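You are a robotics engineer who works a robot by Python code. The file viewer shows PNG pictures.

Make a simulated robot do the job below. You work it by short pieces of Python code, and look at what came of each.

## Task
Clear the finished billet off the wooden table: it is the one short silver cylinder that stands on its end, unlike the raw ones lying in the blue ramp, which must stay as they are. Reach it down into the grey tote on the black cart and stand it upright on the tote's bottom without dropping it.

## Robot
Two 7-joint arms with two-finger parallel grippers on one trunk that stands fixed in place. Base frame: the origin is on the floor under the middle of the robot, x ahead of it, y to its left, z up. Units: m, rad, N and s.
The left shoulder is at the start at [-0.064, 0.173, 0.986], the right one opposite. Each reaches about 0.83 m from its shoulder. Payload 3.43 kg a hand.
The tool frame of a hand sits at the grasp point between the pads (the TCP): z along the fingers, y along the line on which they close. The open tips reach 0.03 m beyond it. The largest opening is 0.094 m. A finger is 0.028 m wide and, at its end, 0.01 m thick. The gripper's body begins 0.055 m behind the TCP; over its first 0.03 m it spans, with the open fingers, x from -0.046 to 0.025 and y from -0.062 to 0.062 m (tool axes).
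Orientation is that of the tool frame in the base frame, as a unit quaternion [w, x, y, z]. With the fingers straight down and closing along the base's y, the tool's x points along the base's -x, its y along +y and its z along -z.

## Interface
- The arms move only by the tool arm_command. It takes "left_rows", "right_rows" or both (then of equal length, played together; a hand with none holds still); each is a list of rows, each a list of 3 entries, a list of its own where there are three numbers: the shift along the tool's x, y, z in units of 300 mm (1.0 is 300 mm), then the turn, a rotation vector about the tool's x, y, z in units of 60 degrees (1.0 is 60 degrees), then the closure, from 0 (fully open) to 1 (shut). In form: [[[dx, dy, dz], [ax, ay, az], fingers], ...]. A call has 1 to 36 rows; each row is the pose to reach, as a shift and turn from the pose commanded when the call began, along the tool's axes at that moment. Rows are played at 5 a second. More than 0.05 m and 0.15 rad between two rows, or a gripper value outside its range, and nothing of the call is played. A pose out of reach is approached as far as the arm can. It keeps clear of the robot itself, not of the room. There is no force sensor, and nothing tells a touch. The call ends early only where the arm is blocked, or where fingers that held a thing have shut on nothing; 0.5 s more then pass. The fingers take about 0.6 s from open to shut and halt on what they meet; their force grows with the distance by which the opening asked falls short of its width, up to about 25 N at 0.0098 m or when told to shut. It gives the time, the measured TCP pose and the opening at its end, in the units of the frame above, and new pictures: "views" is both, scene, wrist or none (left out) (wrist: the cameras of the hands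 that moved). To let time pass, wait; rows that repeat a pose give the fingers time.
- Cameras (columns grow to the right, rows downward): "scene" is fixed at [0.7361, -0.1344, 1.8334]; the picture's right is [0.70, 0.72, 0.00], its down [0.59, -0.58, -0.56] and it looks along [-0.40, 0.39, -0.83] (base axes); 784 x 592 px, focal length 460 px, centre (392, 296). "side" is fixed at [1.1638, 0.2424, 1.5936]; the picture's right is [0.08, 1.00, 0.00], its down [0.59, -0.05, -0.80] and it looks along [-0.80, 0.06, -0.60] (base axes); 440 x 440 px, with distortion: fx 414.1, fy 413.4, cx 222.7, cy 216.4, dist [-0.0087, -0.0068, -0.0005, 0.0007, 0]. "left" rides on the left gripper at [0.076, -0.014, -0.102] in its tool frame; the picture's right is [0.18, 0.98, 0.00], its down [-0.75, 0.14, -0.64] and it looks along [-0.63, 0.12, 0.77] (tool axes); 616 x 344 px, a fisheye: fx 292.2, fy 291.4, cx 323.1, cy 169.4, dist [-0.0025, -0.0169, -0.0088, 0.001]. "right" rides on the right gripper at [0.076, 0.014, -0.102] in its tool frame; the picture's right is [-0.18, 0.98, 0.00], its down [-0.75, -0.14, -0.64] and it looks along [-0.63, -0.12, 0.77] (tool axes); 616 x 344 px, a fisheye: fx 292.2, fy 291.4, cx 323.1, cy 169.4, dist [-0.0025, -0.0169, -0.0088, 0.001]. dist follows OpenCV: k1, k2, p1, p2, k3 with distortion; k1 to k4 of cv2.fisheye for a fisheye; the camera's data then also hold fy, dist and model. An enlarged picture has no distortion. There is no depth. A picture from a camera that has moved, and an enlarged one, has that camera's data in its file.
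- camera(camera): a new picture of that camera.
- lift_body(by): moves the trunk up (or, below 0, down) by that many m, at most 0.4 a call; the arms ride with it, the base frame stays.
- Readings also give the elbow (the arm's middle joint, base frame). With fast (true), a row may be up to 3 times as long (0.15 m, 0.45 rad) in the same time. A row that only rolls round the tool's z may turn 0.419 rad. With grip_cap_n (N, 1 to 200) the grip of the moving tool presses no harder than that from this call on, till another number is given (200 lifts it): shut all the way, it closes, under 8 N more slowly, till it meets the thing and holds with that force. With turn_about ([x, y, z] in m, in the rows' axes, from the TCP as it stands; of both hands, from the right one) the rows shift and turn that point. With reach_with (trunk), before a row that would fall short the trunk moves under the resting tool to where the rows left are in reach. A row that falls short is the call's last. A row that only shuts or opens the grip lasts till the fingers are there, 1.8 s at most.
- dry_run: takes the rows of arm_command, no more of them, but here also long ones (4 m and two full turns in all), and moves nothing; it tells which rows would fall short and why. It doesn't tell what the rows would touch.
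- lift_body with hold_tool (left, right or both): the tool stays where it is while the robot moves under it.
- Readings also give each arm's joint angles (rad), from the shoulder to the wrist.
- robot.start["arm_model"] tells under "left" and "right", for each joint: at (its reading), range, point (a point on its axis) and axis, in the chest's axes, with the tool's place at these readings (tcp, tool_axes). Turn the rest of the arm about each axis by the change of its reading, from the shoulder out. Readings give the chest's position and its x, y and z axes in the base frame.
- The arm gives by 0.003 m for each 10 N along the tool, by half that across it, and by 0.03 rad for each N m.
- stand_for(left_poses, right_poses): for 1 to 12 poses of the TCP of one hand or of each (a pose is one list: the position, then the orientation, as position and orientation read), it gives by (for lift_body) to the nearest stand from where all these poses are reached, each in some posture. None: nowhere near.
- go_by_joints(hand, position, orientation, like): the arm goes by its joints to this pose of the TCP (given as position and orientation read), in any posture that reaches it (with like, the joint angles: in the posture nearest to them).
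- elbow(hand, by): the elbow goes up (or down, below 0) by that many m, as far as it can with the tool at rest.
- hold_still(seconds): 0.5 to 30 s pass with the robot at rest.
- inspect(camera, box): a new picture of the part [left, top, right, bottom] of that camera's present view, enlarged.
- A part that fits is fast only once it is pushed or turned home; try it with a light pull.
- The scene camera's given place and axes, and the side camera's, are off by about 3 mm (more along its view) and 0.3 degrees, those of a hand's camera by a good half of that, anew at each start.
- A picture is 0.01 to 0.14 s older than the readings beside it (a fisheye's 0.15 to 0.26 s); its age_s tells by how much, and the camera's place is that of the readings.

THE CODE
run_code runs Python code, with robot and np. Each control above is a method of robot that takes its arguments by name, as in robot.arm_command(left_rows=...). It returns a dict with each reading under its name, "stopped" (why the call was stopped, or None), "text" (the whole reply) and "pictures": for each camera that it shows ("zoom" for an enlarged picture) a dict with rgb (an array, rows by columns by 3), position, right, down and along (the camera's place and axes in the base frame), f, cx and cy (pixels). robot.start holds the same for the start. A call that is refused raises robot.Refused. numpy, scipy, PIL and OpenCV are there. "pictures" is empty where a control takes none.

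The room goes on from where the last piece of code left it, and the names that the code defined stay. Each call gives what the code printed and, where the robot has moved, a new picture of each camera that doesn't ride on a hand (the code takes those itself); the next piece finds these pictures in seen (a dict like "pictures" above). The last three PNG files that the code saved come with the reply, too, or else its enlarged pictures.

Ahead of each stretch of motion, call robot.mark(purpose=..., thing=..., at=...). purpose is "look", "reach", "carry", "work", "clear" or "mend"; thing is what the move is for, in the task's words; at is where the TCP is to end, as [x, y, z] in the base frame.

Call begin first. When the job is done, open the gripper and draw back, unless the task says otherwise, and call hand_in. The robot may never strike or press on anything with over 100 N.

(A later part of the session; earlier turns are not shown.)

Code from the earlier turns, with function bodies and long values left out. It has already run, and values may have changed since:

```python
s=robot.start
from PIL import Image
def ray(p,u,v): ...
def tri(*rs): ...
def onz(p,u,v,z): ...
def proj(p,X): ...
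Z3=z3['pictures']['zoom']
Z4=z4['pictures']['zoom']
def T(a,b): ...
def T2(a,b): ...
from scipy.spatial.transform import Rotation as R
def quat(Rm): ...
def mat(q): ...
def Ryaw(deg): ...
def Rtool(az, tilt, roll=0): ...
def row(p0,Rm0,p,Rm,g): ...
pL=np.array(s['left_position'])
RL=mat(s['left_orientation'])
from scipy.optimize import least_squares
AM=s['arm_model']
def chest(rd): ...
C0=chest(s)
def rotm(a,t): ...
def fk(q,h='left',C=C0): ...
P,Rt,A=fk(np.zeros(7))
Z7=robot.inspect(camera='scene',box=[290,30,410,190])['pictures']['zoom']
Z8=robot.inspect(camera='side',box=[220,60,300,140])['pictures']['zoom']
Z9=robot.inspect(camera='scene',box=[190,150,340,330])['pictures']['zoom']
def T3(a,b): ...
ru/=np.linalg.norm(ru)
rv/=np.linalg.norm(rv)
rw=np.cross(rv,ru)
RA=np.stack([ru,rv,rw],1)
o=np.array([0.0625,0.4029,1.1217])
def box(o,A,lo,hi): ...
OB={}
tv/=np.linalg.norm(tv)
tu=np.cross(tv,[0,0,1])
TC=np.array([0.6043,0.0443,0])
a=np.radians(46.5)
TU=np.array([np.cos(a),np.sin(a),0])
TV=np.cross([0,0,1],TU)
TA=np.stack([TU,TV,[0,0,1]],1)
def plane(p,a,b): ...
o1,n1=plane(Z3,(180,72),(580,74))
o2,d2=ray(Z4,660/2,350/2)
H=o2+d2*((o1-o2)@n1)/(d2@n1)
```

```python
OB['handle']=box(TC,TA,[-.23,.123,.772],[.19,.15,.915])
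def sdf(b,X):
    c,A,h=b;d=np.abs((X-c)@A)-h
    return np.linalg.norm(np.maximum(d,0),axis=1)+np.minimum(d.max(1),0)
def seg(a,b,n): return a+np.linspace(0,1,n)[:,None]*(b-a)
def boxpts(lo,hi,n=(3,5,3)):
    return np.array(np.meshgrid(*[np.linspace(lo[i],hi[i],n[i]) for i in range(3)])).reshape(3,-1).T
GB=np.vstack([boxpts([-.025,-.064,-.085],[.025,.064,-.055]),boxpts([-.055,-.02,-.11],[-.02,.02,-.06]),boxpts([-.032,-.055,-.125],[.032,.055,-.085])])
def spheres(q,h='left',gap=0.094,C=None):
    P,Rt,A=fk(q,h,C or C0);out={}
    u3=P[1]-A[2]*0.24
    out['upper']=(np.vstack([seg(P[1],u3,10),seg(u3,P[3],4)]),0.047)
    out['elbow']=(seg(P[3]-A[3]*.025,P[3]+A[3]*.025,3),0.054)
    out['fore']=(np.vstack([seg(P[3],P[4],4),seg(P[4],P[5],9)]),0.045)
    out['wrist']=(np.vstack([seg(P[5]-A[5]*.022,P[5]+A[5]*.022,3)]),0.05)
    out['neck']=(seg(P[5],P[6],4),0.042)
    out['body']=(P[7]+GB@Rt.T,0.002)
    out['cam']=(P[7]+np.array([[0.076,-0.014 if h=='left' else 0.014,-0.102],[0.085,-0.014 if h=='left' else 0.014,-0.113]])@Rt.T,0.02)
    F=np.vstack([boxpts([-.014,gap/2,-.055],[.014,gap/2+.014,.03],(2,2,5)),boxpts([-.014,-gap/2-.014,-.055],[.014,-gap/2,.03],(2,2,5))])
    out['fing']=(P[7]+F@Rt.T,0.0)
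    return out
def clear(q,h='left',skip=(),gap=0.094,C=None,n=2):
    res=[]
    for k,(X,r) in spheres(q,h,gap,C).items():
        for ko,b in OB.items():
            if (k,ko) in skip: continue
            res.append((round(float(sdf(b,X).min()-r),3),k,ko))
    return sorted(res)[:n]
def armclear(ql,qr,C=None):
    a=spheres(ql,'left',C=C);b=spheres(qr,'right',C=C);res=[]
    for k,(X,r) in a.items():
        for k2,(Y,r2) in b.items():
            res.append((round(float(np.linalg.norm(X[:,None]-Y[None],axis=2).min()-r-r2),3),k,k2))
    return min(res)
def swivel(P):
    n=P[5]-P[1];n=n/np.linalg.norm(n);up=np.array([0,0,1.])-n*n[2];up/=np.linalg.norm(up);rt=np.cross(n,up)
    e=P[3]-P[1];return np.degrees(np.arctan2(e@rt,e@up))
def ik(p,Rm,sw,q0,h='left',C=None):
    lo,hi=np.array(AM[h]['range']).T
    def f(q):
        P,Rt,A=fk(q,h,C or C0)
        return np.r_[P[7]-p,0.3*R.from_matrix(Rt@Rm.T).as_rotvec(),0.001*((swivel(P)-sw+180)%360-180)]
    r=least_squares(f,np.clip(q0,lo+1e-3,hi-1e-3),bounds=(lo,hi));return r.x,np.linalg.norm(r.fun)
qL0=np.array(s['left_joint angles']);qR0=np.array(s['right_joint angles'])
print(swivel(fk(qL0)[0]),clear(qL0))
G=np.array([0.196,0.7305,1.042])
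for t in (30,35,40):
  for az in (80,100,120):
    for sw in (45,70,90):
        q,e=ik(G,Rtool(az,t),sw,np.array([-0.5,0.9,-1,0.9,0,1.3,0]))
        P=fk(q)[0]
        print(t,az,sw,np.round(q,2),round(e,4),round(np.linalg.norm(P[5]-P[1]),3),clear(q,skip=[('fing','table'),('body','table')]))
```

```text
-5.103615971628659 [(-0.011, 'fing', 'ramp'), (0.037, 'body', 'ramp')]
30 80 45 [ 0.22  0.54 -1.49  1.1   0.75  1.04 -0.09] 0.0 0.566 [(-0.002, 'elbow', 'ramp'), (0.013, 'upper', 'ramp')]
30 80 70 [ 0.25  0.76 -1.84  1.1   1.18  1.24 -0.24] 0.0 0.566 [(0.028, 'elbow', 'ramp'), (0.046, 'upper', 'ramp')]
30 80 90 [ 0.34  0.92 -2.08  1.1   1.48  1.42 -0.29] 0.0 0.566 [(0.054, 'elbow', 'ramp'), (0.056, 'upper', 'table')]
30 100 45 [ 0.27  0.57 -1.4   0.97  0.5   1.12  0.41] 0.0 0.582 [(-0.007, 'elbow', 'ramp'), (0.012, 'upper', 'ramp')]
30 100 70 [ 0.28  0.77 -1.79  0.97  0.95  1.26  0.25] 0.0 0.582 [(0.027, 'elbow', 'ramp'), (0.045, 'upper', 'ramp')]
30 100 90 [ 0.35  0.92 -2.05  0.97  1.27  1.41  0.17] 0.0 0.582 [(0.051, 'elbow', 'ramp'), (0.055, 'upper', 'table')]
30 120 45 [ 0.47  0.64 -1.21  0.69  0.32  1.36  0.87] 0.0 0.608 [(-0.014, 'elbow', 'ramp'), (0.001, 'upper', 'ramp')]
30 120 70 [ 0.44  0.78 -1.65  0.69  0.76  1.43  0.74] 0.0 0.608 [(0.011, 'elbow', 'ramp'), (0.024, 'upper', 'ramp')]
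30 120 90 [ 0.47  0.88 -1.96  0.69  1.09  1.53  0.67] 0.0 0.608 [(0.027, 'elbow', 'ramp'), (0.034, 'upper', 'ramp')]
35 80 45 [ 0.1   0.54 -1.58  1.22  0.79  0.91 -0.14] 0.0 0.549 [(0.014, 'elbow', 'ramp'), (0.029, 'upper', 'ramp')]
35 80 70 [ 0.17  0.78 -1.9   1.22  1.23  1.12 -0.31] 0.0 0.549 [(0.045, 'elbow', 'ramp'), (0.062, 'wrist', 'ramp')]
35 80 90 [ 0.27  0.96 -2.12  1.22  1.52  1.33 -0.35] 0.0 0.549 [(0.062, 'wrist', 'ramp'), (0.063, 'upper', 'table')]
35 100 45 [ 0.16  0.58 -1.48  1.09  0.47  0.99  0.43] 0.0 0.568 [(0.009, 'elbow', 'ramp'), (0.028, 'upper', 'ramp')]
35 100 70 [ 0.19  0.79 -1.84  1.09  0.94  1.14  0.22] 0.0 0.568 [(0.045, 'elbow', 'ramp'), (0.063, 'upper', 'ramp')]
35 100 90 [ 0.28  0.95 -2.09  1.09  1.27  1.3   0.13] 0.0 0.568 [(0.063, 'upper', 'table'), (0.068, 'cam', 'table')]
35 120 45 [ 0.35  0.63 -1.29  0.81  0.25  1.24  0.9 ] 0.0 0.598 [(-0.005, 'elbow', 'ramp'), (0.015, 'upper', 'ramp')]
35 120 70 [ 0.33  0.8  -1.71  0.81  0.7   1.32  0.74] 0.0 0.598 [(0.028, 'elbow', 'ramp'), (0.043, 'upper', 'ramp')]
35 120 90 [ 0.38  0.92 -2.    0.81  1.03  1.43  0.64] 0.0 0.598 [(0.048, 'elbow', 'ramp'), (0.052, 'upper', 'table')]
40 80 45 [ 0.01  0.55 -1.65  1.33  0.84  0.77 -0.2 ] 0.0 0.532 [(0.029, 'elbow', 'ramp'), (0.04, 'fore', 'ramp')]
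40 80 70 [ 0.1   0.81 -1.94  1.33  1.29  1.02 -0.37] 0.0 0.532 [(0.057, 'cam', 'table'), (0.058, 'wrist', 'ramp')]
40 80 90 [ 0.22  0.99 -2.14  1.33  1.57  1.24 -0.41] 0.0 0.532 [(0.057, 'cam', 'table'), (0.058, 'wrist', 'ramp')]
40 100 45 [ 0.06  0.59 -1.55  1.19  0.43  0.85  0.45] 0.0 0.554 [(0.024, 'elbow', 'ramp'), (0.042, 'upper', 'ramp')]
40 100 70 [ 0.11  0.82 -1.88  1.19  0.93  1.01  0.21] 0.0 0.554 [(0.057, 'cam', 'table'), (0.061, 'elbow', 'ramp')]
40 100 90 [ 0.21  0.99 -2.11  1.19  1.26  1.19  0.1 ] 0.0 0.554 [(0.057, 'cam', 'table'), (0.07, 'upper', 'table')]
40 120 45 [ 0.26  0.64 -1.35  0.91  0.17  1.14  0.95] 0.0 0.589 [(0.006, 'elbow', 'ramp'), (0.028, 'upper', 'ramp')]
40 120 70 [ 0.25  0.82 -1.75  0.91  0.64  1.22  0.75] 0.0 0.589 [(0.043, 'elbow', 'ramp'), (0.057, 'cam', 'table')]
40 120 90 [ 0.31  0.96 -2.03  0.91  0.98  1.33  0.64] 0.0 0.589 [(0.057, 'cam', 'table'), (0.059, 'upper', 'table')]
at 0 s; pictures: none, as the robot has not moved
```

```python
for t in (30,35):
  res=[]
  for x in (0.60,0.62,0.635,0.65,0.665):
    for y in (0.0,0.02,0.04):
      for az in (-20,-10,0,10):
        for sw in (60,):
          p=np.array([x,y,0.824]);Rm=Rtool(az,t)
          d=np.linalg.norm(p-0.205*Rm[:,2]-fk(qL0)[0][1])
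          if d>0.612: continue
          q,e=ik(p,Rm,sw,np.array([-1.0,1.2,-1.5,0.9,0.9,1.1,0]))
          res.append((clear(q),x,y,az,sw,round(d,3),np.round(q,2).tolist(),round(e,4)))
  res.sort(key=lambda r:-r[0][0][0])
  for r in res[:14]: print(t,r)
```

```text
30 ([(0.015, 'fing', 'w2'), (0.022, 'body', 'w1')], 0.635, 0.04, 0, 60, np.float64(0.611), [-0.57, 1.44, -1.46, 0.64, 1.11, 0.91, -0.08], np.float64(0.0))
30 ([(0.011, 'body', 'w1'), (0.012, 'cam', 'w1')], 0.62, 0.04, 0, 60, np.float64(0.597), [-0.67, 1.43, -1.47, 0.82, 1.18, 0.87, -0.19], np.float64(0.0))
30 ([(0.01, 'cam', 'w1'), (0.011, 'fing', 'w2')], 0.62, 0.0, -20, 60, np.float64(0.604), [-0.64, 1.44, -1.46, 0.74, 1.35, 0.94, -0.56], np.float64(0.0))
30 ([(0.009, 'cam', 'w1'), (0.018, 'fing', 'w2')], 0.62, 0.02, -10, 60, np.float64(0.599), [-0.66, 1.44, -1.47, 0.8, 1.27, 0.9, -0.39], np.float64(0.0))
30 ([(0.006, 'cam', 'w4'), (0.016, 'body', 'w1')], 0.62, 0.04, 10, 60, np.float64(0.602), [-0.66, 1.45, -1.46, 0.76, 1.02, 0.88, 0.11], np.float64(0.0))
30 ([(0.006, 'cam', 'w1'), (0.02, 'body', 'w1')], 0.635, 0.04, -10, 60, np.float64(0.609), [-0.56, 1.43, -1.46, 0.67, 1.24, 0.92, -0.36], np.float64(0.0))
30 ([(0.004, 'fing', 'w2'), (0.006, 'cam', 'w4')], 0.62, 0.0, -10, 60, np.float64(0.603), [-0.66, 1.45, -1.46, 0.74, 1.23, 0.9, -0.32], np.float64(0.0))
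30 ([(0.004, 'cam', 'w4'), (0.012, 'fing', 'w2')], 0.62, 0.02, 0, 60, np.float64(0.601), [-0.67, 1.45, -1.46, 0.77, 1.13, 0.88, -0.12], np.float64(0.0))
30 ([(-0.003, 'body', 'w1'), (-0.003, 'cam', 'w1')], 0.6, 0.04, 0, 60, np.float64(0.577), [-0.77, 1.43, -1.48, 1.01, 1.25, 0.83, -0.3], np.float64(0.0))
30 ([(-0.004, 'cam', 'w1'), (0.007, 'body', 'w4')], 0.6, 0.0, -20, 60, np.float64(0.584), [-0.74, 1.43, -1.48, 0.95, 1.42, 0.92, -0.68], np.float64(0.0))
30 ([(-0.004, 'cam', 'w1'), (0.017, 'cam', 'handle')], 0.62, 0.02, -20, 60, np.float64(0.599), [-0.63, 1.43, -1.47, 0.79, 1.38, 0.95, -0.63], np.float64(0.0))
30 ([(-0.004, 'cam', 'w1'), (0.009, 'body', 'w1')], 0.62, 0.04, -10, 60, np.float64(0.594), [-0.66, 1.42, -1.47, 0.85, 1.31, 0.9, -0.46], np.float64(0.0))
30 ([(-0.005, 'cam', 'w1'), (0.007, 'cam', 'w4')], 0.6, 0.02, -10, 60, np.float64(0.579), [-0.76, 1.43, -1.48, 0.99, 1.35, 0.87, -0.51], np.float64(0.0))
30 ([(-0.007, 'cam', 'w1'), (0.014, 'cam', 'handle')], 0.635, 0.04, -20, 60, np.float64(0.611), [-0.53, 1.42, -1.46, 0.65, 1.35, 0.97, -0.58], np.float64(0.0))
35 ([(0.014, 'fing', 'w2'), (0.016, 'body', 'w1')], 0.635, 0.04, 0, 60, np.float64(0.596), [-0.67, 1.45, -1.46, 0.83, 1.21, 0.77, -0.21], np.float64(0.0))
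35 ([(0.011, 'fing', 'w2'), (0.013, 'cam', 'w4')], 0.635, 0.04, 10, 60, np.float64(0.603), [-0.66, 1.46, -1.46, 0.75, 1.0, 0.78, 0.13], np.float64(0.0))
35 ([(0.008, 'fing', 'w2'), (0.014, 'cam', 'w1')], 0.65, 0.04, -10, 60, np.float64(0.609), [-0.56, 1.44, -1.46, 0.68, 1.3, 0.83, -0.4], np.float64(0.0))
35 ([(0.006, 'cam', 'w1'), (0.009, 'fing', 'w2')], 0.62, 0.0, -20, 60, np.float64(0.589), [-0.71, 1.44, -1.47, 0.91, 1.49, 0.85, -0.73], np.float64(0.0))
35 ([(0.006, 'cam', 'w1'), (0.012, 'wrist', 'w1')], 0.62, 0.02, -10, 60, np.float64(0.583), [-0.73, 1.44, -1.47, 0.96, 1.41, 0.79, -0.54], np.float64(0.0))
35 ([(0.005, 'body', 'w1'), (0.008, 'cam', 'w1')], 0.62, 0.04, 0, 60, np.float64(0.582), [-0.74, 1.44, -1.47, 0.97, 1.28, 0.74, -0.31], np.float64(0.0))
35 ([(0.005, 'fing', 'w2'), (0.017, 'cam', 'w1')], 0.635, 0.02, -10, 60, np.float64(0.598), [-0.66, 1.45, -1.46, 0.81, 1.34, 0.8, -0.44], np.float64(0.0))
35 ([(0.003, 'fing', 'w2'), (0.004, 'cam', 'w4')], 0.62, 0.0, -10, 60, np.float64(0.588), [-0.74, 1.46, -1.46, 0.91, 1.36, 0.78, -0.46], np.float64(0.0))
35 ([(0.003, 'cam', 'w1'), (0.011, 'wrist', 'w1')], 0.635, 0.02, -20, 60, np.float64(0.599), [-0.62, 1.44, -1.46, 0.8, 1.47, 0.87, -0.7], np.float64(0.0))
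35 ([(0.003, 'cam', 'w1'), (0.012, 'wrist', 'w1')], 0.635, 0.04, -10, 60, np.float64(0.594), [-0.65, 1.43, -1.47, 0.85, 1.38, 0.81, -0.52], np.float64(0.0))
35 ([(0.003, 'fing', 'w2'), (0.025, 'wrist', 'w1')], 0.65, 0.04, 0, 60, np.float64(0.611), [-0.57, 1.46, -1.45, 0.64, 1.12, 0.81, -0.09], np.float64(0.0))
35 ([(0.002, 'cam', 'w4'), (0.012, 'body', 'w1')], 0.62, 0.04, 10, 60, np.float64(0.589), [-0.74, 1.46, -1.46, 0.91, 1.07, 0.74, 0.04], np.float64(0.0))
35 ([(0.001, 'cam', 'w4'), (0.011, 'fing', 'w2')], 0.62, 0.02, 0, 60, np.float64(0.587), [-0.75, 1.46, -1.47, 0.92, 1.23, 0.74, -0.23], np.float64(0.0))
35 ([(0.0, 'fing', 'w2'), (0.012, 'cam', 'w4')], 0.635, 0.02, 0, 60, np.float64(0.601), [-0.67, 1.46, -1.46, 0.77, 1.16, 0.77, -0.13], np.float64(0.0))
at 0 s; pictures: none, as the robot has not moved
```

```python
import time
t0=time.time()
S0=fk(qL0)[0][1]
for zw in (0.55,0.7,0.85,1.0,1.15,1.3):
    out=[]
    xm=S0[0]+np.sqrt(0.60**2-(zw-S0[2])**2)
    for dx in (0,0.005,0.01,0.015,0.02,0.03,0.045,0.06,0.08,0.1,0.13,0.16,0.2):
        Rm=Rtool(0,60);W=np.array([xm+dx,0.174,zw]);p=W+0.205*Rm[:,2]
        r=robot.stand_for(left_poses=[list(p)+quat(Rm)])
        out.append((round(float(W[0]),3),r['by']))
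        if r['by'] in (None,'None'): break
    print(zw,out)
print(time.time()-t0)
```

```text
0.55 [(0.347, -0.2), (0.352, -0.2), (0.357, -0.2), (0.362, -0.2), (0.367, -0.2), (0.377, -0.2), (0.392, -0.2), (0.407, -0.2), (0.427, -0.2), (0.447, -0.2), (0.477, None)]
0.7 [(0.463, -0.2), (0.468, -0.2), (0.473, -0.2), (0.478, -0.2), (0.483, -0.2), (0.493, -0.2), (0.508, -0.2), (0.523, None)]
0.85 [(0.52, None)]
1.0 [(0.536, None)]
1.15 [(0.514, None)]
1.3 [(0.448, None)]
2.772037982940674
at 0 s; pictures: scene, side
```

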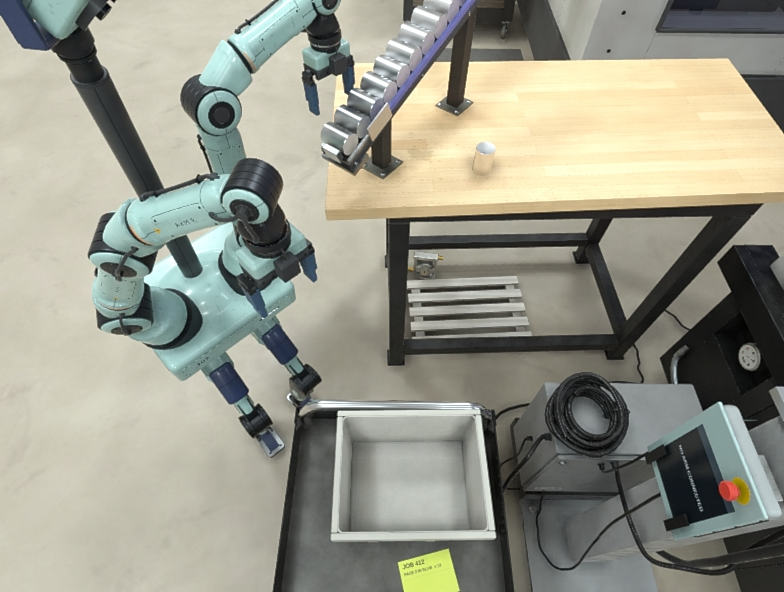

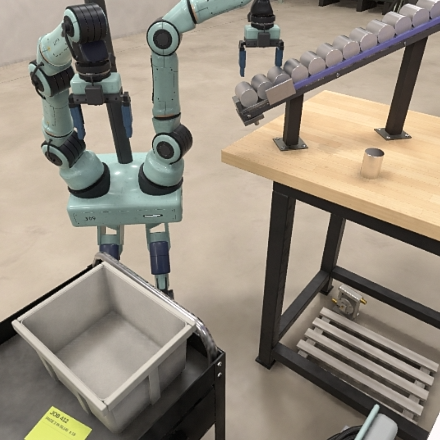

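```python
pR=np.array(s['right_position']);RR=mat(s['right_orientation'])
pRa=np.array([0.30,-0.33,1.2161]);RRa=Ryaw(-50)
for t in (20,25,30):
  for x in (0.59,0.605,0.62,0.635,0.645,0.66):
    p=np.array([x,0.04,0.824]);Rm=Rtool(0,t)
    d=np.linalg.norm(p-0.205*Rm[:,2]-S0)
    if d<0.59 or d>0.64: continue
    L=[row(pL,RL,[0.2,0.45,1.28],Rtool(40,t),0),row(pL,RL,[0.4,0.35,1.15],Rtool(30,t),0),row(pL,RL,[0.56,0.05,1.0],Rm,0),row(pL,RL,p,Rm,0)]
    Rr=[row(pR,RR,pRa,RRa,0)]*4
    r=robot.dry_run(left_rows=L,right_rows=Rr)
    print(t,x,round(d,3),r['text'])
```

```text
20 0.59 0.599 every row is in reach
20 0.605 0.614 every row is in reach
20 0.62 0.629 left hand would fall short: row 4 (row 4: the arm is stretched; short by 0.012 m and 0.0 rad; the last pose is in reach with the trunk moved by 0.05 m; with reach_with the robot looks for a place from which the rows are in reach)
25 0.605 0.598 every row is in reach
25 0.62 0.612 every row is in reach
25 0.635 0.627 left hand would fall short: row 4 (row 4: the arm is stretched; short by 0.006 m and 0.0 rad; the last pose is in reach with the trunk moved by 0.05 m; with reach_with the robot looks for a place from which the rows are in reach)
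25 0.645 0.637 left hand would fall short: row 4 (row 4: the arm is stretched; short by 0.032 m and 0.0 rad; the last pose is in reach with the trunk moved by 0.05 m; with reach_with the robot looks for a place from which the rows are in reach)
30 0.62 0.597 every row is in reach
30 0.635 0.611 every row is in reach
30 0.645 0.621 every row is in reach
30 0.66 0.636 left hand would fall short: row 4 (row 4: the arm is stretched; short by 0.021 m and 0.0 rad; the last pose is in reach with the trunk moved by 0.05 m; with reach_with the robot looks for a place from which the rows are in reach)
at 0 s; pictures: scene, side
```

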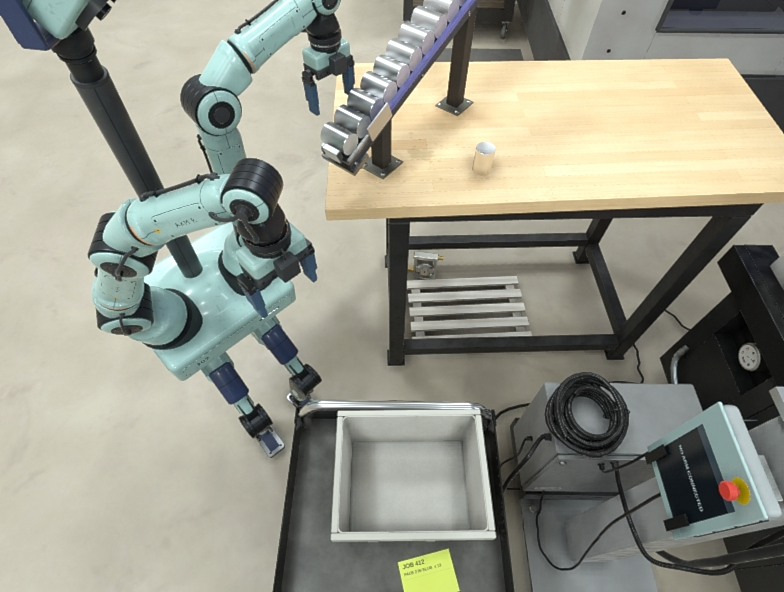

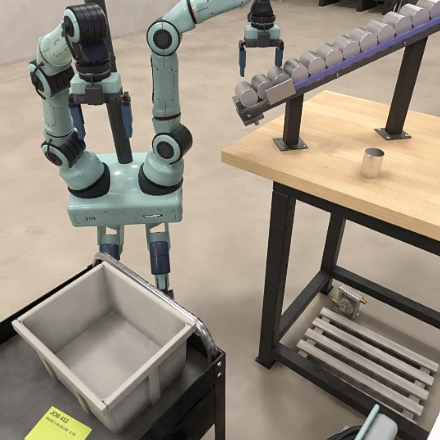

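```python
import re
def probe(az,el,d):
    n=np.array([np.cos(np.radians(el))*np.cos(np.radians(az)),np.cos(np.radians(el))*np.sin(np.radians(az)),np.sin(np.radians(el))])
    Rm=Rtool(az,60+el);p=S0+d*n+0.205*Rm[:,2]
    r=robot.dry_run(left_rows=[row(pL,RL,[0.2,0.45,1.28],Rtool(40,30),0),row(pL,RL,p,Rm,0)])
    t=r['text']
    m=re.search(r'trunk moved by (\S+) m',t)
    return 'ok' if 'every row' in t else (m.group(1) if m else '-')
for az,el in ((10,0),(10,45),(10,-40),(65,20)):
    print(az,el,[(d,probe(az,el,d)) for d in (0.62,0.63,0.64,0.65,0.66,0.67,0.68,0.69,0.70,0.72,0.74)])
```

```text
10 0 [(0.62, 'ok'), (0.63, '0.05'), (0.64, '0.05'), (0.65, '-'), (0.66, '-'), (0.67, '-'), (0.68, '-'), (0.69, '-'), (0.7, '-'), (0.72, '-'), (0.74, '-')]
10 45 [(0.62, 'ok'), (0.63, '0.05'), (0.64, '0.05'), (0.65, '0.05'), (0.66, '0.05'), (0.67, '0.05'), (0.68, '0.05'), (0.69, '-'), (0.7, '-'), (0.72, '-'), (0.74, '-')]
10 -40 [(0.62, 'ok'), (0.63, '-0.15'), (0.64, '-0.15'), (0.65, '-0.15'), (0.66, '-0.2'), (0.67, '-0.2'), (0.68, '-0.2'), (0.69, '-0.25'), (0.7, '-0.25'), (0.72, '-0.2'), (0.74, '-0.25')]
65 20 [(0.62, 'ok'), (0.63, '0.05'), (0.64, '0.05'), (0.65, '0.05'), (0.66, '-'), (0.67, '-'), (0.68, '-'), (0.69, '-'), (0.7, '-'), (0.72, '-'), (0.74, '-')]
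at 0 s; pictures: scene, side
```

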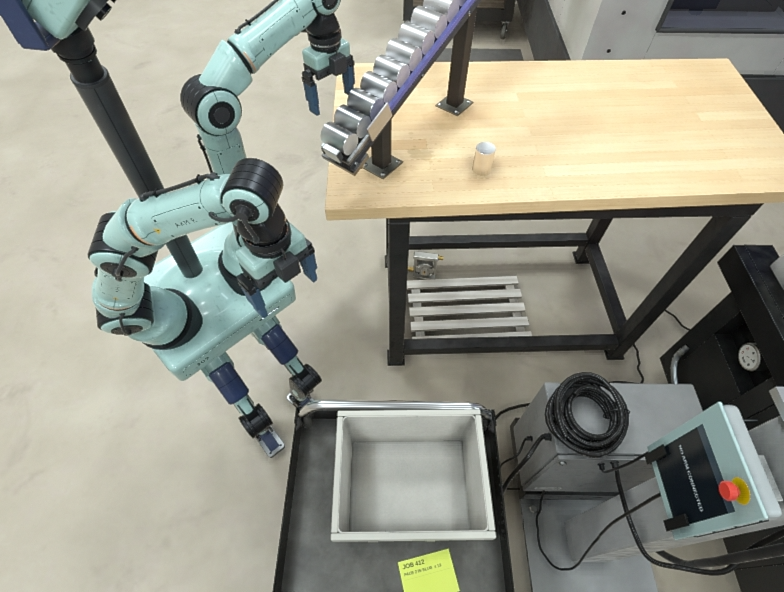

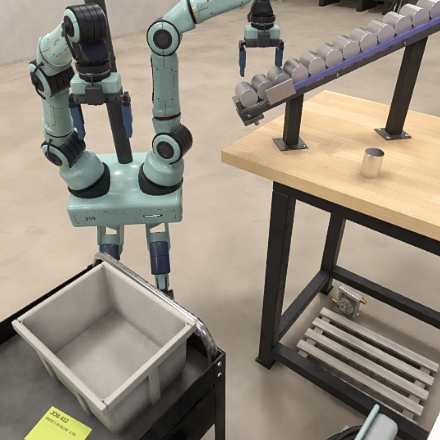

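```python
def bis(az,el):
    lo,hi=0.625,0.70
    for i in range(6):
        m=(lo+hi)/2
        if probe(az,el,m)=='-': hi=m
        else: lo=m
    return lo
print(bis(10,0),bis(10,45),bis(65,20))
C1=(C0[0]+np.array([0.032,0,0.065]),C0[1])
for t in (22,26,30):
  for az in (85,95,105):
    for sw in (50,70,90):
        q,e=ik(G,Rtool(az,t),sw,np.array([0.2,0.9,-1.8,0.9,1,1.3,0]),C=C1)
        P=fk(q,C=C1)[0]
        print(t,az,sw,np.round(q,2),round(e,4),round(np.linalg.norm(P[5]-P[1]),3),clear(q,skip=[('fing','table'),('body','table')],C=C1))
S1=fk(qL0,C=C1)[0][1]
for t in (22,26,30):
  res=[]
  for x in (0.62,0.635,0.65):
    for y in (0.035,0.05,0.065):
      for az in (-5,5,15):
          p=np.array([x,y,0.824]);Rm=Rtool(az,t)
          d=np.linalg.norm(p-0.205*Rm[:,2]-S1)
          if d>0.612: continue
          q,e=ik(p,Rm,60,np.array([-0.7,1.4,-1.5,0.9,0.9,1.1,0]),C=C1)
          res.append((clear(q,C=C1,gap=0.07,n=3),x,y,az,float(round(d,3))))
  res.sort(key=lambda r:-r[0][0][0])
  for r in res[:5]: print(t,r)
```

```text
0.6484375 0.6800781249999999 0.6519531249999999
22 85 50 [ 0.34  0.63 -1.46  1.16  0.86  1.11 -0.12] 0.0 0.558 [(0.042, 'upper', 'ramp'), (0.052, 'elbow', 'ramp')]
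22 85 70 [ 0.35  0.82 -1.75  1.16  1.19  1.28 -0.23] 0.0 0.558 [(0.058, 'upper', 'ramp'), (0.065, 'elbow', 'ramp')]
22 85 90 [ 0.42  0.99 -2.01  1.16  1.49  1.47 -0.28] 0.0 0.558 [(0.071, 'upper', 'ramp'), (0.081, 'elbow', 'ramp')]
22 95 50 [ 0.35  0.64 -1.44  1.12  0.77  1.12  0.12] 0.0 0.563 [(0.041, 'upper', 'ramp'), (0.051, 'elbow', 'ramp')]
22 95 70 [ 0.35  0.82 -1.74  1.12  1.11  1.28 -0.  ] 0.0 0.563 [(0.059, 'upper', 'ramp'), (0.065, 'elbow', 'ramp')]
22 95 90 [ 0.42  0.99 -2.    1.12  1.41  1.46 -0.06] 0.0 0.563 [(0.071, 'upper', 'ramp'), (0.081, 'elbow', 'ramp')]
22 105 50 [ 0.37  0.66 -1.41  1.06  0.69  1.16  0.35] 0.0 0.571 [(0.039, 'upper', 'ramp'), (0.048, 'elbow', 'ramp')]
22 105 70 [ 0.37  0.83 -1.72  1.06  1.03  1.29  0.23] 0.0 0.571 [(0.057, 'upper', 'ramp'), (0.063, 'elbow', 'ramp')]
22 105 90 [ 0.43  0.99 -1.99  1.06  1.34  1.46  0.16] 0.0 0.571 [(0.069, 'upper', 'ramp'), (0.079, 'elbow', 'ramp')]
26 85 50 [ 0.26  0.63 -1.52  1.25  0.89  1.01 -0.16] 0.0 0.545 [(0.053, 'upper', 'ramp'), (0.062, 'elbow', 'ramp')]
26 85 70 [ 0.29  0.83 -1.79  1.25  1.22  1.19 -0.27] 0.0 0.545 [(0.069, 'upper', 'ramp'), (0.075, 'elbow', 'ramp')]
26 85 90 [ 0.37  1.01 -2.03  1.25  1.51  1.4  -0.32] 0.0 0.545 [(0.078, 'wrist', 'ramp'), (0.082, 'upper', 'ramp')]
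26 95 50 [ 0.27  0.65 -1.5   1.21  0.78  1.02  0.1 ] 0.0 0.551 [(0.053, 'upper', 'ramp'), (0.062, 'elbow', 'ramp')]
26 95 70 [ 0.28  0.84 -1.78  1.21  1.12  1.18 -0.04] 0.0 0.551 [(0.07, 'upper', 'ramp'), (0.076, 'elbow', 'ramp')]
26 95 90 [ 0.36  1.01 -2.03  1.21  1.42  1.38 -0.1 ] 0.0 0.551 [(0.083, 'upper', 'ramp'), (0.086, 'cam', 'table')]
26 105 50 [ 0.29  0.66 -1.46  1.14  0.67  1.06  0.35] 0.0 0.56 [(0.051, 'upper', 'ramp'), (0.059, 'elbow', 'ramp')]
26 105 70 [ 0.3   0.84 -1.76  1.14  1.02  1.2   0.21] 0.0 0.56 [(0.068, 'upper', 'ramp'), (0.074, 'elbow', 'ramp')]
26 105 90 [ 0.37  1.01 -2.01  1.14  1.33  1.38  0.13] 0.0 0.56 [(0.081, 'upper', 'ramp'), (0.086, 'cam', 'table')]
30 85 50 [ 0.19  0.64 -1.57  1.34  0.93  0.91 -0.2 ] 0.0 0.531 [(0.064, 'upper', 'ramp'), (0.071, 'elbow', 'ramp')]
30 85 70 [ 0.23  0.84 -1.83  1.34  1.26  1.1  -0.32] 0.0 0.531 [(0.075, 'wrist', 'ramp'), (0.078, 'cam', 'table')]
30 85 90 [ 0.32  1.04 -2.05  1.34  1.54  1.32 -0.36] 0.0 0.531 [(0.075, 'wrist', 'ramp'), (0.078, 'cam', 'table')]
30 95 50 [ 0.19  0.65 -1.55  1.29  0.78  0.91  0.08] 0.0 0.539 [(0.064, 'upper', 'ramp'), (0.071, 'elbow', 'ramp')]
30 95 70 [ 0.22  0.85 -1.81  1.29  1.14  1.09 -0.07] 0.0 0.539 [(0.078, 'cam', 'table'), (0.08, 'upper', 'ramp')]
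30 95 90 [ 0.31  1.04 -2.05  1.29  1.44  1.3  -0.13] 0.0 0.539 [(0.078, 'cam', 'table'), (0.093, 'upper', 'ramp')]
30 105 50 [ 0.22  0.66 -1.51  1.22  0.65  0.96  0.36] 0.0 0.549 [(0.062, 'upper', 'ramp'), (0.068, 'elbow', 'ramp')]
30 105 70 [ 0.24  0.86 -1.79  1.22  1.01  1.11  0.2 ] 0.0 0.549 [(0.078, 'cam', 'table'), (0.078, 'upper', 'ramp')]
30 105 90 [ 0.32  1.04 -2.03  1.22  1.33  1.3   0.11] 0.0 0.549 [(0.078, 'cam', 'table'), (0.091, 'upper', 'ramp')]
22 ([(0.027, 'body', 'w1'), (0.031, 'cam', 'w1'), (0.031, 'fing', 'w2')], 0.635, 0.05, 5, 0.606)
22 ([(0.026, 'body', 'w2'), (0.026, 'cam', 'w4'), (0.029, 'fing', 'w2')], 0.635, 0.05, 15, 0.611)
22 ([(0.024, 'fing', 'w2'), (0.025, 'cam', 'w1'), (0.029, 'body', 'w2')], 0.635, 0.035, -5, 0.606)
22 ([(0.021, 'fing', 'w2'), (0.022, 'body', 'w2'), (0.025, 'cam', 'w4')], 0.635, 0.035, 5, 0.609)
22 ([(0.021, 'body', 'w1'), (0.036, 'body', 'w2'), (0.037, 'cam', 'w4')], 0.635, 0.065, 15, 0.608)
26 ([(0.027, 'body', 'w2'), (0.028, 'body', 'w1'), (0.028, 'fing', 'w2')], 0.65, 0.065, 15, 0.611)
26 ([(0.022, 'body', 'w1'), (0.027, 'cam', 'w1'), (0.03, 'fing', 'w2')], 0.635, 0.05, 5, 0.594)
26 ([(0.022, 'cam', 'w4'), (0.028, 'body', 'w1'), (0.028, 'body', 'w2')], 0.635, 0.05, 15, 0.6)
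26 ([(0.022, 'body', 'w1'), (0.028, 'cam', 'w1'), (0.029, 'fing', 'w2')], 0.65, 0.065, 5, 0.605)
26 ([(0.021, 'cam', 'w1'), (0.023, 'fing', 'w2'), (0.029, 'body', 'w1')], 0.635, 0.035, -5, 0.593)
30 ([(0.025, 'body', 'w1'), (0.027, 'fing', 'w2'), (0.03, 'body', 'w2')], 0.65, 0.065, 15, 0.6)
30 ([(0.019, 'cam', 'w4'), (0.019, 'fing', 'w2'), (0.027, 'body', 'w2')], 0.635, 0.035, 5, 0.586)
30 ([(0.018, 'cam', 'w1'), (0.022, 'fing', 'w2'), (0.024, 'body', 'w1')], 0.635, 0.035, -5, 0.582)
30 ([(0.018, 'cam', 'w4'), (0.024, 'body', 'w1'), (0.028, 'fing', 'w2')], 0.635, 0.05, 15, 0.589)
30 ([(0.018, 'cam', 'w1'), (0.021, 'fing', 'w2'), (0.024, 'body', 'w1')], 0.65, 0.05, -5, 0.593)
at 0 s; pictures: scene, side
```

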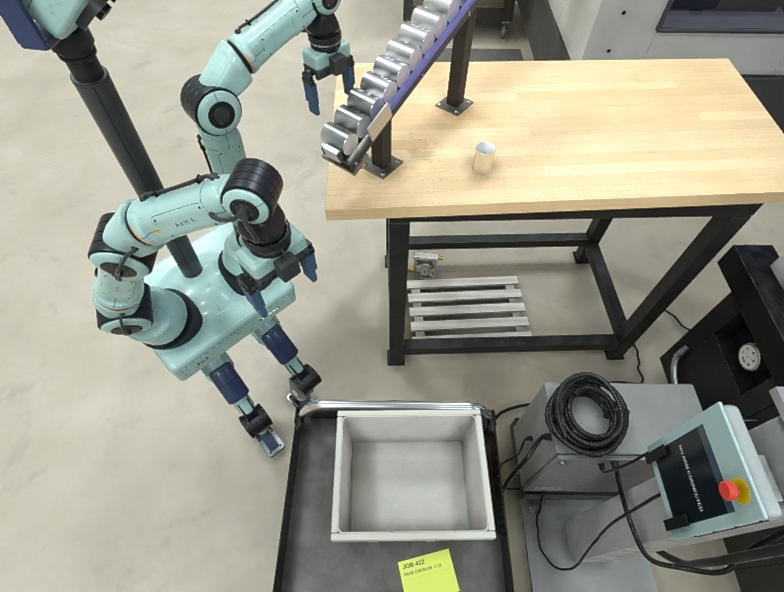

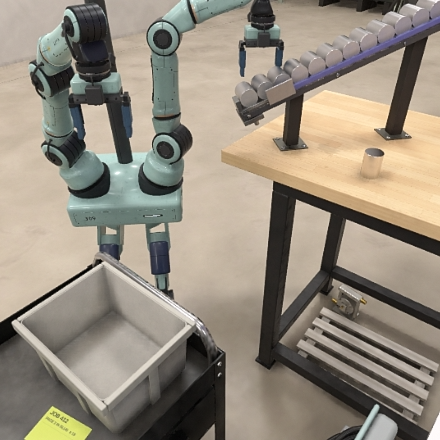

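```python
from scipy.interpolate import PchipInterpolator, CubicSpline
TILT=26
def path(W,n,ease=0.25,kind='pchip'):
    # W rows: x,y,z,az,tilt ; returns n poses, eased in and out
    W=np.array(W,float);d=np.diff(W,axis=0)
    L=np.sqrt((d[:,:3]**2).sum(1)+(0.25*np.radians(np.hypot(d[:,3],d[:,4])))**2)
    u=np.r_[0,np.cumsum(L)]/L.sum()
    f=PchipInterpolator(u,W) if kind=='pchip' else CubicSpline(u,W,bc_type='natural')
    tt=(np.arange(n)+.5)/n
    e0,e1=(ease,ease) if np.isscalar(ease) else ease
    v=np.sin(np.pi/2*np.minimum(1,tt/e0))*np.sin(np.pi/2*np.minimum(1,(1-tt)/e1))
    X=f(np.minimum(1,np.cumsum(v)/v.sum()))
    return [(x[:3],Rtool(x[3],x[4])) for x in X]
def steps(p0,Rm0,ps):
    a=[(p0,Rm0)]+ps
    return max(np.linalg.norm(b[0]-c[0]) for b,c in zip(a,a[1:])),max(R.from_matrix(b[1].T@c[1]).magnitude() for b,c in zip(a,a[1:]))
def simq(q,ps,h='left',C=None):
    q=np.array(q,float);lo,hi=np.array(AM[h]['range']).T;out=[]
    for p,Rm in ps:
        for it in range(30):
            P,Rt,A=fk(q,h,C or C0)
            e=np.r_[p-P[7],R.from_matrix(Rm@Rt.T).as_rotvec()]
            J=np.vstack([np.cross(A,P[7]-P[:7]).T,A.T])
            q=np.clip(q+0.5*J.T@np.linalg.solve(J@J.T+1e-5*np.eye(6),e),lo,hi)
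        out.append(q.copy())
    return out
PL1=path([[*pL,0,0],[-0.064,0.430,1.268,3,0],[-0.035,0.405,1.298,20,5],[0.07,0.405,1.30,48,14],[0.18,0.46,1.26,72,22],[0.205,0.53,1.22,82,TILT]],20)
PR1=path([[*pR,0,0],[0.345,-0.12,1.205,-23,0],[0.335,-0.29,1.195,-46,0]],20)
print(steps(pL,RL,PL1),steps(pR,RR,PR1))
QL=simq(qL0,PL1);QR=simq(qR0,PR1,'right')
for (p,Rm),q,qr in zip(PL1,QL,QR):
    P=fk(q)[0];print(p,np.round(q,2),round(swivel(P)),clear(q),armclear(q,qr))
rowsL=[row(pL,RL,p,Rm,0) for p,Rm in PL1];rowsR=[row(pR,RR,p,Rm,0) for p,Rm in PR1]
print(robot.dry_run(left_rows=rowsL,right_rows=rowsR)['text'])
for sw in (-40,-20,0,20):
    q,e=ik(*PL1[-1],sw,QL[-1]);print(sw,clear(q))
```

```text
(np.float64(0.029341299906701517), 0.1322051337956566) (np.float64(0.021436695935005225), 0.04942362852646131)
[-0.0594  0.445   1.236 ] [ 1.12 -0.5  -0.33  1.35 -0.05  1.9  -1.49] -5 [(-0.009, 'fing', 'ramp'), (0.042, 'body', 'ramp')] (0.184, 'upper', 'elbow')
[-0.0624  0.4384  1.2514] [ 1.12 -0.5  -0.34  1.29 -0.05  1.96 -1.49] -5 [(-0.004, 'fing', 'ramp'), (0.059, 'body', 'ramp')] (0.188, 'upper', 'elbow')
[-0.064   0.4294  1.2689] [ 1.14 -0.49 -0.34  1.22 -0.04  2.01 -1.47] -5 [(0.002, 'fing', 'ramp'), (0.078, 'fing', 'post1')] (0.195, 'upper', 'elbow')
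[-0.0586  0.4183  1.2833] [ 1.17 -0.49 -0.32  1.16 -0.01  2.01 -1.38] -3 [(0.019, 'fing', 'ramp'), (0.094, 'fing', 'post1')] (0.2, 'upper', 'elbow')
[-0.0455  0.4078  1.2947] [ 1.19 -0.5  -0.3   1.12  0.05  2.01 -1.22] -2 [(0.035, 'fing', 'ramp'), (0.107, 'fing', 'post1')] (0.206, 'upper', 'elbow')
[-0.0306  0.405   1.2982] [ 1.2  -0.51 -0.26  1.13  0.09  2.01 -1.05] -2 [(0.04, 'fing', 'ramp'), (0.109, 'fing', 'post1')] (0.211, 'elbow', 'elbow')
[-0.0121  0.405   1.299 ] [ 1.22 -0.52 -0.21  1.14  0.12  2.01 -0.89] 0 [(0.041, 'fing', 'ramp'), (0.107, 'fing', 'post1')] (0.214, 'elbow', 'elbow')
[0.0103 0.405  1.2995] [ 1.26 -0.53 -0.14  1.15  0.16  2.01 -0.74] 3 [(0.044, 'fing', 'ramp'), (0.108, 'fing', 'post1')] (0.214, 'elbow', 'elbow')
[0.0345 0.405  1.2998] [ 1.32 -0.54 -0.06  1.16  0.2   1.98 -0.6 ] 9 [(0.047, 'fing', 'ramp'), (0.11, 'fing', 'post1')] (0.214, 'elbow', 'elbow')
[0.0587 0.405  1.3   ] [ 1.39 -0.54  0.02  1.17  0.23  1.94 -0.46] 14 [(0.049, 'fing', 'ramp'), (0.112, 'fing', 'post1')] (0.214, 'elbow', 'elbow')
[0.0816 0.4059 1.2993] [ 1.45 -0.55  0.1   1.17  0.26  1.89 -0.34] 19 [(0.05, 'fing', 'ramp'), (0.113, 'fing', 'post1')] (0.215, 'elbow', 'elbow')
[0.1067 0.4122 1.2945] [ 1.52 -0.55  0.2   1.18  0.27  1.84 -0.21] 24 [(0.046, 'fing', 'ramp'), (0.113, 'fing', 'post1')] (0.219, 'elbow', 'elbow')
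[0.1322 0.4233 1.2861] [ 1.59 -0.54  0.29  1.18  0.28  1.77 -0.1 ] 27 [(0.04, 'fing', 'ramp'), (0.11, 'fing', 'post1')] (0.226, 'elbow', 'elbow')
[0.1556 0.4375 1.2756] [ 1.67 -0.52  0.4   1.18  0.27  1.7   0.01] 29 [(0.045, 'fing', 'ramp'), (0.106, 'body', 'ramp')] (0.237, 'elbow', 'elbow')
[0.1743 0.4534 1.2644] [ 1.75 -0.51  0.49  1.18  0.26  1.64  0.11] 30 [(0.058, 'fing', 'ramp'), (0.098, 'body', 'ramp')] (0.244, 'upper', 'upper')
[0.1869 0.4708 1.2532] [ 1.82 -0.49  0.57  1.18  0.24  1.58  0.19] 31 [(0.069, 'fing', 'ramp'), (0.091, 'body', 'ramp')] (0.244, 'upper', 'upper')
[0.1961 0.4921 1.2409] [ 1.89 -0.46  0.65  1.18  0.22  1.52  0.25] 30 [(0.078, 'fing', 'ramp'), (0.085, 'body', 'ramp')] (0.244, 'upper', 'upper')
[0.2017 0.5119 1.23  ] [ 1.96 -0.43  0.73  1.17  0.2   1.47  0.3 ] 29 [(0.082, 'body', 'ramp'), (0.083, 'fing', 'ramp')] (0.244, 'upper', 'upper')
[0.2043 0.5253 1.2226] [ 2.   -0.41  0.78  1.16  0.18  1.44  0.33] 28 [(0.081, 'body', 'ramp'), (0.086, 'fing', 'ramp')] (0.243, 'upper', 'upper')
[0.205 0.53  1.22 ] [ 2.02 -0.4   0.8   1.16  0.17  1.43  0.34] 27 [(0.081, 'body', 'ramp'), (0.087, 'fing', 'ramp')] (0.243, 'upper', 'upper')
left hand would fall short: row 3, 4, 5, 6, 7, 8 (row 3: joint 6 at its end (1 is at the shoulder); short by 0.005 m and 0.017 rad; another posture of the arm reaches the last pose; with reach_with the robot looks for a place from which the rows are in reach)
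-40 [(0.032, 'elbow', 'ramp'), (0.035, 'upper', 'ramp')]
-20 [(0.066, 'elbow', 'ramp'), (0.069, 'upper', 'ramp')]
0 [(0.081, 'body', 'ramp'), (0.087, 'fing', 'ramp')]
20 [(0.081, 'body', 'ramp'), (0.087, 'fing', 'ramp')]
at 0 s; pictures: scene, side
```

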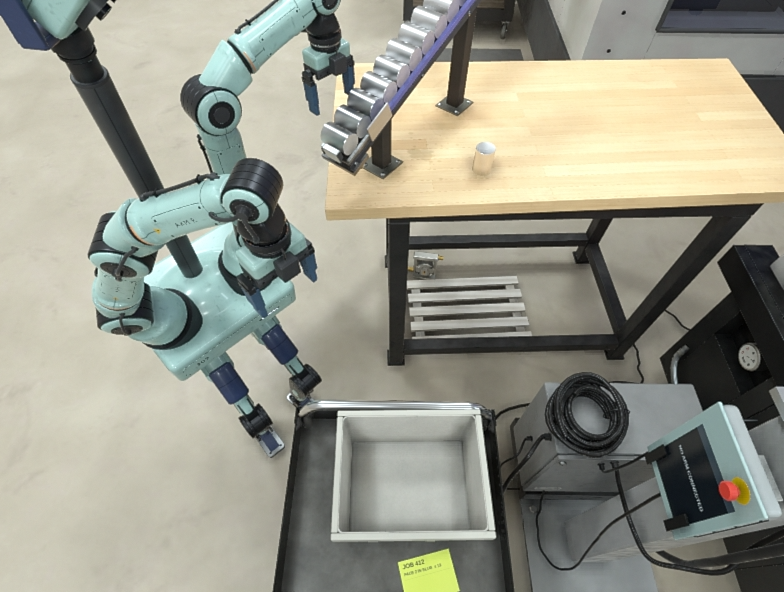

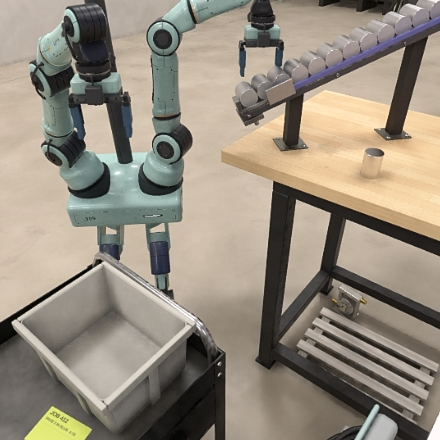

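```python
def path(W,n,ease=0.25,kind='pchip'):
    W=np.array([list(w)+[0]*(6-len(w)) for w in W],float);d=np.diff(W,axis=0)
    Rs=[Rtool(*w[3:]) for w in W]
    ang=np.array([R.from_matrix(a.T@b).magnitude() for a,b in zip(Rs,Rs[1:])])
    L=np.sqrt((d[:,:3]**2).sum(1)+(0.25*ang)**2)
    u=np.r_[0,np.cumsum(L)]/L.sum()
    f=PchipInterpolator(u,W) if kind=='pchip' else CubicSpline(u,W,bc_type='natural')
    tt=(np.arange(n)+.5)/n
    e0,e1=(ease,ease) if np.isscalar(ease) else ease
    v=np.sin(np.pi/2*np.minimum(1,tt/e0))*np.sin(np.pi/2*np.minimum(1,(1-tt)/e1))
    X=f(np.minimum(1,np.cumsum(v)/v.sum()))
    return [(x[:3],Rtool(*x[3:])) for x in X]
def jl(qa,qb,C,n=21):
    pa=fk(qa,C=C)[0][7];pb=fk(qb,C=C)[0][7];u=(pb-pa)/np.linalg.norm(pb-pa)
    cl=[];dev=0;zs=[];Ps=[]
    for a in np.linspace(0,1,n):
        q=qa+a*(qb-qa);p=fk(q,C=C)[0][7];Ps.append(p)
        cl.append(clear(q,C=C,n=1)[0]+(round(float(a),2),));dev=max(dev,np.linalg.norm(np.cross(p-pa,u)));zs.append(p[2])
    return min(cl),round(float(dev),3),round(float(min(pa[2],pb[2])-min(zs)),3),round(float(np.linalg.norm(np.diff(Ps,axis=0),axis=1).sum()),3)
As={'a':[[*pL,90,0,90],[-0.064,0.435,1.265,90,6,87],[-0.045,0.41,1.295,85,15,70]],
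    'b':[[*pL,90,0,90],[-0.064,0.435,1.265,90,6,87],[-0.04,0.41,1.295,85,15,70],[0.08,0.39,1.295,60,20,25]],
    'c':[[*pL,90,0,90],[-0.064,0.435,1.265,90,6,87],[-0.04,0.41,1.295,85,15,70],[0.08,0.40,1.295,60,20,25],[0.22,0.40,1.26,50,26,0]]}
for k,W in As.items():
    qa=simq(qL0,path(W,16))[-1];print(k,np.round(qa,2))
    for tg,az in (([0.2,0.66,1.16],95),([0.24,0.58,1.2],80),([0.26,0.52,1.24],65),([0.22,0.56,1.27],70),([0.30,0.48,1.22],60)):
        for sw in (20,40,60):
            qb,e=ik(np.array(tg),Rtool(az,TILT),sw,np.array([0.1,0.5,-1.2,1.3,0.6,1.3,0]),C=C1)
            print('  ',tg,sw,np.round(qb,2),round(e,3),jl(qa,qb,C1))
```

```text
a [ 1.28 -0.64 -0.2   1.29 -0.    1.86 -1.23]
   [0.2, 0.66, 1.16] 20 [-0.29  0.25 -1.59  1.23  0.09  1.11  0.48] 0.0 ((-0.051, 'body', 'ramp', 0.55), 0.108, 0.013, 0.471)
   [0.2, 0.66, 1.16] 40 [-0.22  0.45 -1.81  1.23  0.46  1.17  0.26] 0.0 ((-0.051, 'body', 'ramp', 0.55), 0.115, 0.027, 0.488)
   [0.2, 0.66, 1.16] 60 [-0.09  0.63 -2.    1.23  0.8   1.29  0.08] 0.0 ((-0.053, 'neck', 'ramp', 0.6), 0.128, 0.037, 0.504)
   [0.24, 0.58, 1.2] 20 [-1.01  0.33 -2.18  1.37  0.14  1.14  0.31] 0.0 ((-0.051, 'body', 'ramp', 0.45), 0.16, 0.077, 0.539)
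   [0.24, 0.58, 1.2] 40 [-0.71  0.5  -2.18  1.37  0.49  1.21  0.07] 0.0 ((-0.05, 'body', 'ramp', 0.55), 0.162, 0.083, 0.54)
   [0.24, 0.58, 1.2] 60 [-0.48  0.67 -2.27  1.37  0.81  1.35 -0.12] 0.0 ((-0.05, 'body', 'ramp', 0.4), 0.173, 0.088, 0.547)
   [0.26, 0.52, 1.24] 20 [-1.33  0.41 -2.42  1.39  0.2   1.22  0.1 ] 0.0 ((-0.051, 'body', 'ramp', 0.45), 0.194, 0.12, 0.585)
   [0.26, 0.52, 1.24] 40 [-0.98  0.55 -2.39  1.39  0.53  1.3  -0.12] 0.0 ((-0.051, 'body', 'ramp', 0.4), 0.196, 0.121, 0.58)
   [0.26, 0.52, 1.24] 60 [-0.71  0.7  -2.44  1.39  0.83  1.44 -0.31] 0.0 ((-0.05, 'body', 'ramp', 0.45), 0.204, 0.121, 0.579)
   [0.22, 0.56, 1.27] 20 [-1.22  0.33 -2.45  1.22  0.21  1.33  0.07] 0.0 ((-0.051, 'body', 'ramp', 0.55), 0.182, 0.116, 0.542)
   [0.22, 0.56, 1.27] 40 [-0.84  0.46 -2.39  1.22  0.53  1.4  -0.12] 0.0 ((-0.051, 'body', 'ramp', 0.45), 0.182, 0.112, 0.53)
   [0.22, 0.56, 1.27] 60 [-0.55  0.59 -2.43  1.22  0.83  1.53 -0.28] 0.0 ((-0.051, 'body', 'ramp', 0.5), 0.188, 0.109, 0.526)
   [0.3, 0.48, 1.22] 20 [-1.37  0.45 -2.32  1.47  0.18  1.15  0.15] 0.0 ((-0.049, 'body', 'ramp', 0.35), 0.203, 0.117, 0.621)
   [0.3, 0.48, 1.22] 40 [-1.07  0.62 -2.33  1.47  0.53  1.23 -0.1 ] 0.0 ((-0.051, 'body', 'ramp', 0.4), 0.208, 0.122, 0.622)
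   [0.3, 0.48, 1.22] 60 [-0.82  0.77 -2.4   1.47  0.83  1.39 -0.29] 0.0 ((-0.049, 'fing', 'ramp', 0.25), 0.216, 0.126, 0.625)
b [ 1.51 -0.68  0.1   1.31  0.29  1.79 -0.67]
   [0.2, 0.66, 1.16] 20 [-0.29  0.25 -1.59  1.23  0.09  1.11  0.48] 0.0 ((-0.039, 'body', 'ramp', 0.55), 0.11, 0.016, 0.463)
   [0.2, 0.66, 1.16] 40 [-0.22  0.45 -1.81  1.23  0.46  1.17  0.26] 0.0 ((-0.051, 'body', 'ramp', 0.5), 0.113, 0.033, 0.489)
   [0.2, 0.66, 1.16] 60 [-0.09  0.63 -2.    1.23  0.8   1.29  0.08] 0.0 ((-0.05, 'body', 'ramp', 0.6), 0.125, 0.045, 0.516)
   [0.24, 0.58, 1.2] 20 [-1.01  0.33 -2.18  1.37  0.14  1.14  0.31] 0.0 ((-0.047, 'body', 'ramp', 0.45), 0.145, 0.079, 0.526)
   [0.24, 0.58, 1.2] 40 [-0.71  0.5  -2.18  1.37  0.49  1.21  0.07] 0.0 ((-0.048, 'body', 'ramp', 0.45), 0.149, 0.087, 0.535)
   [0.24, 0.58, 1.2] 60 [-0.48  0.67 -2.27  1.37  0.81  1.35 -0.12] 0.0 ((-0.05, 'body', 'ramp', 0.45), 0.164, 0.095, 0.553)
   [0.26, 0.52, 1.24] 20 [-1.33  0.41 -2.42  1.39  0.2   1.22  0.1 ] 0.0 ((-0.043, 'body', 'ramp', 0.4), 0.175, 0.121, 0.568)
   [0.26, 0.52, 1.24] 40 [-0.98  0.55 -2.39  1.39  0.53  1.3  -0.12] 0.0 ((-0.046, 'body', 'ramp', 0.4), 0.184, 0.125, 0.571)
   [0.26, 0.52, 1.24] 60 [-0.71  0.7  -2.44  1.39  0.83  1.44 -0.31] 0.0 ((-0.051, 'body', 'ramp', 0.45), 0.199, 0.128, 0.581)
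   [0.22, 0.56, 1.27] 20 [-1.22  0.33 -2.45  1.22  0.21  1.33  0.07] 0.0 ((-0.045, 'body', 'ramp', 0.5), 0.162, 0.115, 0.535)
   [0.22, 0.56, 1.27] 40 [-0.84  0.46 -2.39  1.22  0.53  1.4  -0.12] 0.0 ((-0.047, 'body', 'ramp', 0.45), 0.168, 0.113, 0.529)
   [0.22, 0.56, 1.27] 60 [-0.55  0.59 -2.43  1.22  0.83  1.53 -0.28] 0.0 ((-0.051, 'body', 'ramp', 0.5), 0.181, 0.112, 0.535)
   [0.3, 0.48, 1.22] 20 [-1.37  0.45 -2.32  1.47  0.18  1.15  0.15] 0.0 ((-0.028, 'body', 'ramp', 0.4), 0.19, 0.119, 0.594)
   [0.3, 0.48, 1.22] 40 [-1.07  0.62 -2.33  1.47  0.53  1.23 -0.1 ] 0.0 ((-0.037, 'body', 'ramp', 0.35), 0.2, 0.128, 0.605)
   [0.3, 0.48, 1.22] 60 [-0.82  0.77 -2.4   1.47  0.83  1.39 -0.29] 0.0 ((-0.044, 'body', 'ramp', 0.35), 0.217, 0.135, 0.62)
c [ 1.74 -0.66  0.48  1.32  0.47  1.55 -0.19]
   [0.2, 0.66, 1.16] 20 [-0.29  0.25 -1.59  1.23  0.09  1.11  0.48] 0.0 ((-0.006, 'body', 'ramp', 0.55), 0.113, 0.018, 0.459)
   [0.2, 0.66, 1.16] 40 [-0.22  0.45 -1.81  1.23  0.46  1.17  0.26] 0.0 ((-0.02, 'body', 'ramp', 0.5), 0.109, 0.039, 0.499)
   [0.2, 0.66, 1.16] 60 [-0.09  0.63 -2.    1.23  0.8   1.29  0.08] 0.0 ((-0.041, 'wrist', 'ramp', 0.7), 0.111, 0.056, 0.543)
   [0.24, 0.58, 1.2] 20 [-1.01  0.33 -2.18  1.37  0.14  1.14  0.31] 0.0 ((-0.007, 'body', 'ramp', 0.45), 0.12, 0.081, 0.518)
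   [0.24, 0.58, 1.2] 40 [-0.71  0.5  -2.18  1.37  0.49  1.21  0.07] 0.0 ((-0.013, 'body', 'ramp', 0.5), 0.115, 0.095, 0.541)
   [0.24, 0.58, 1.2] 60 [-0.48  0.67 -2.27  1.37  0.81  1.35 -0.12] 0.0 ((-0.044, 'wrist', 'ramp', 0.6), 0.119, 0.108, 0.576)
   [0.26, 0.52, 1.24] 20 [-1.33  0.41 -2.42  1.39  0.2   1.22  0.1 ] 0.0 ((0.001, 'body', 'ramp', 0.4), 0.123, 0.123, 0.559)
   [0.26, 0.52, 1.24] 40 [-0.98  0.55 -2.39  1.39  0.53  1.3  -0.12] 0.0 ((-0.007, 'wrist', 'ramp', 0.55), 0.124, 0.133, 0.576)
   [0.26, 0.52, 1.24] 60 [-0.71  0.7  -2.44  1.39  0.83  1.44 -0.31] 0.0 ((-0.036, 'wrist', 'ramp', 0.55), 0.133, 0.141, 0.602)
   [0.22, 0.56, 1.27] 20 [-1.22  0.33 -2.45  1.22  0.21  1.33  0.07] 0.0 ((-0.011, 'body', 'ramp', 0.45), 0.103, 0.114, 0.536)
   [0.22, 0.56, 1.27] 40 [-0.84  0.46 -2.39  1.22  0.53  1.4  -0.12] 0.0 ((-0.019, 'body', 'ramp', 0.45), 0.103, 0.117, 0.543)
   [0.22, 0.56, 1.27] 60 [-0.55  0.59 -2.43  1.22  0.83  1.53 -0.28] 0.0 ((-0.038, 'body', 'ramp', 0.5), 0.117, 0.121, 0.564)
   [0.3, 0.48, 1.22] 20 [-1.37  0.45 -2.32  1.47  0.18  1.15  0.15] 0.0 ((0.021, 'body', 'ramp', 0.35), 0.152, 0.123, 0.573)
   [0.3, 0.48, 1.22] 40 [-1.07  0.62 -2.33  1.47  0.53  1.23 -0.1 ] 0.0 ((0.002, 'wrist', 'ramp', 0.5), 0.158, 0.138, 0.6)
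   [0.3, 0.48, 1.22] 60 [-0.82  0.77 -2.4   1.47  0.83  1.39 -0.29] 0.0 ((-0.031, 'wrist', 'ramp', 0.5), 0.175, 0.151, 0.632)
at 0 s; pictures: none, as the robot has not moved
```

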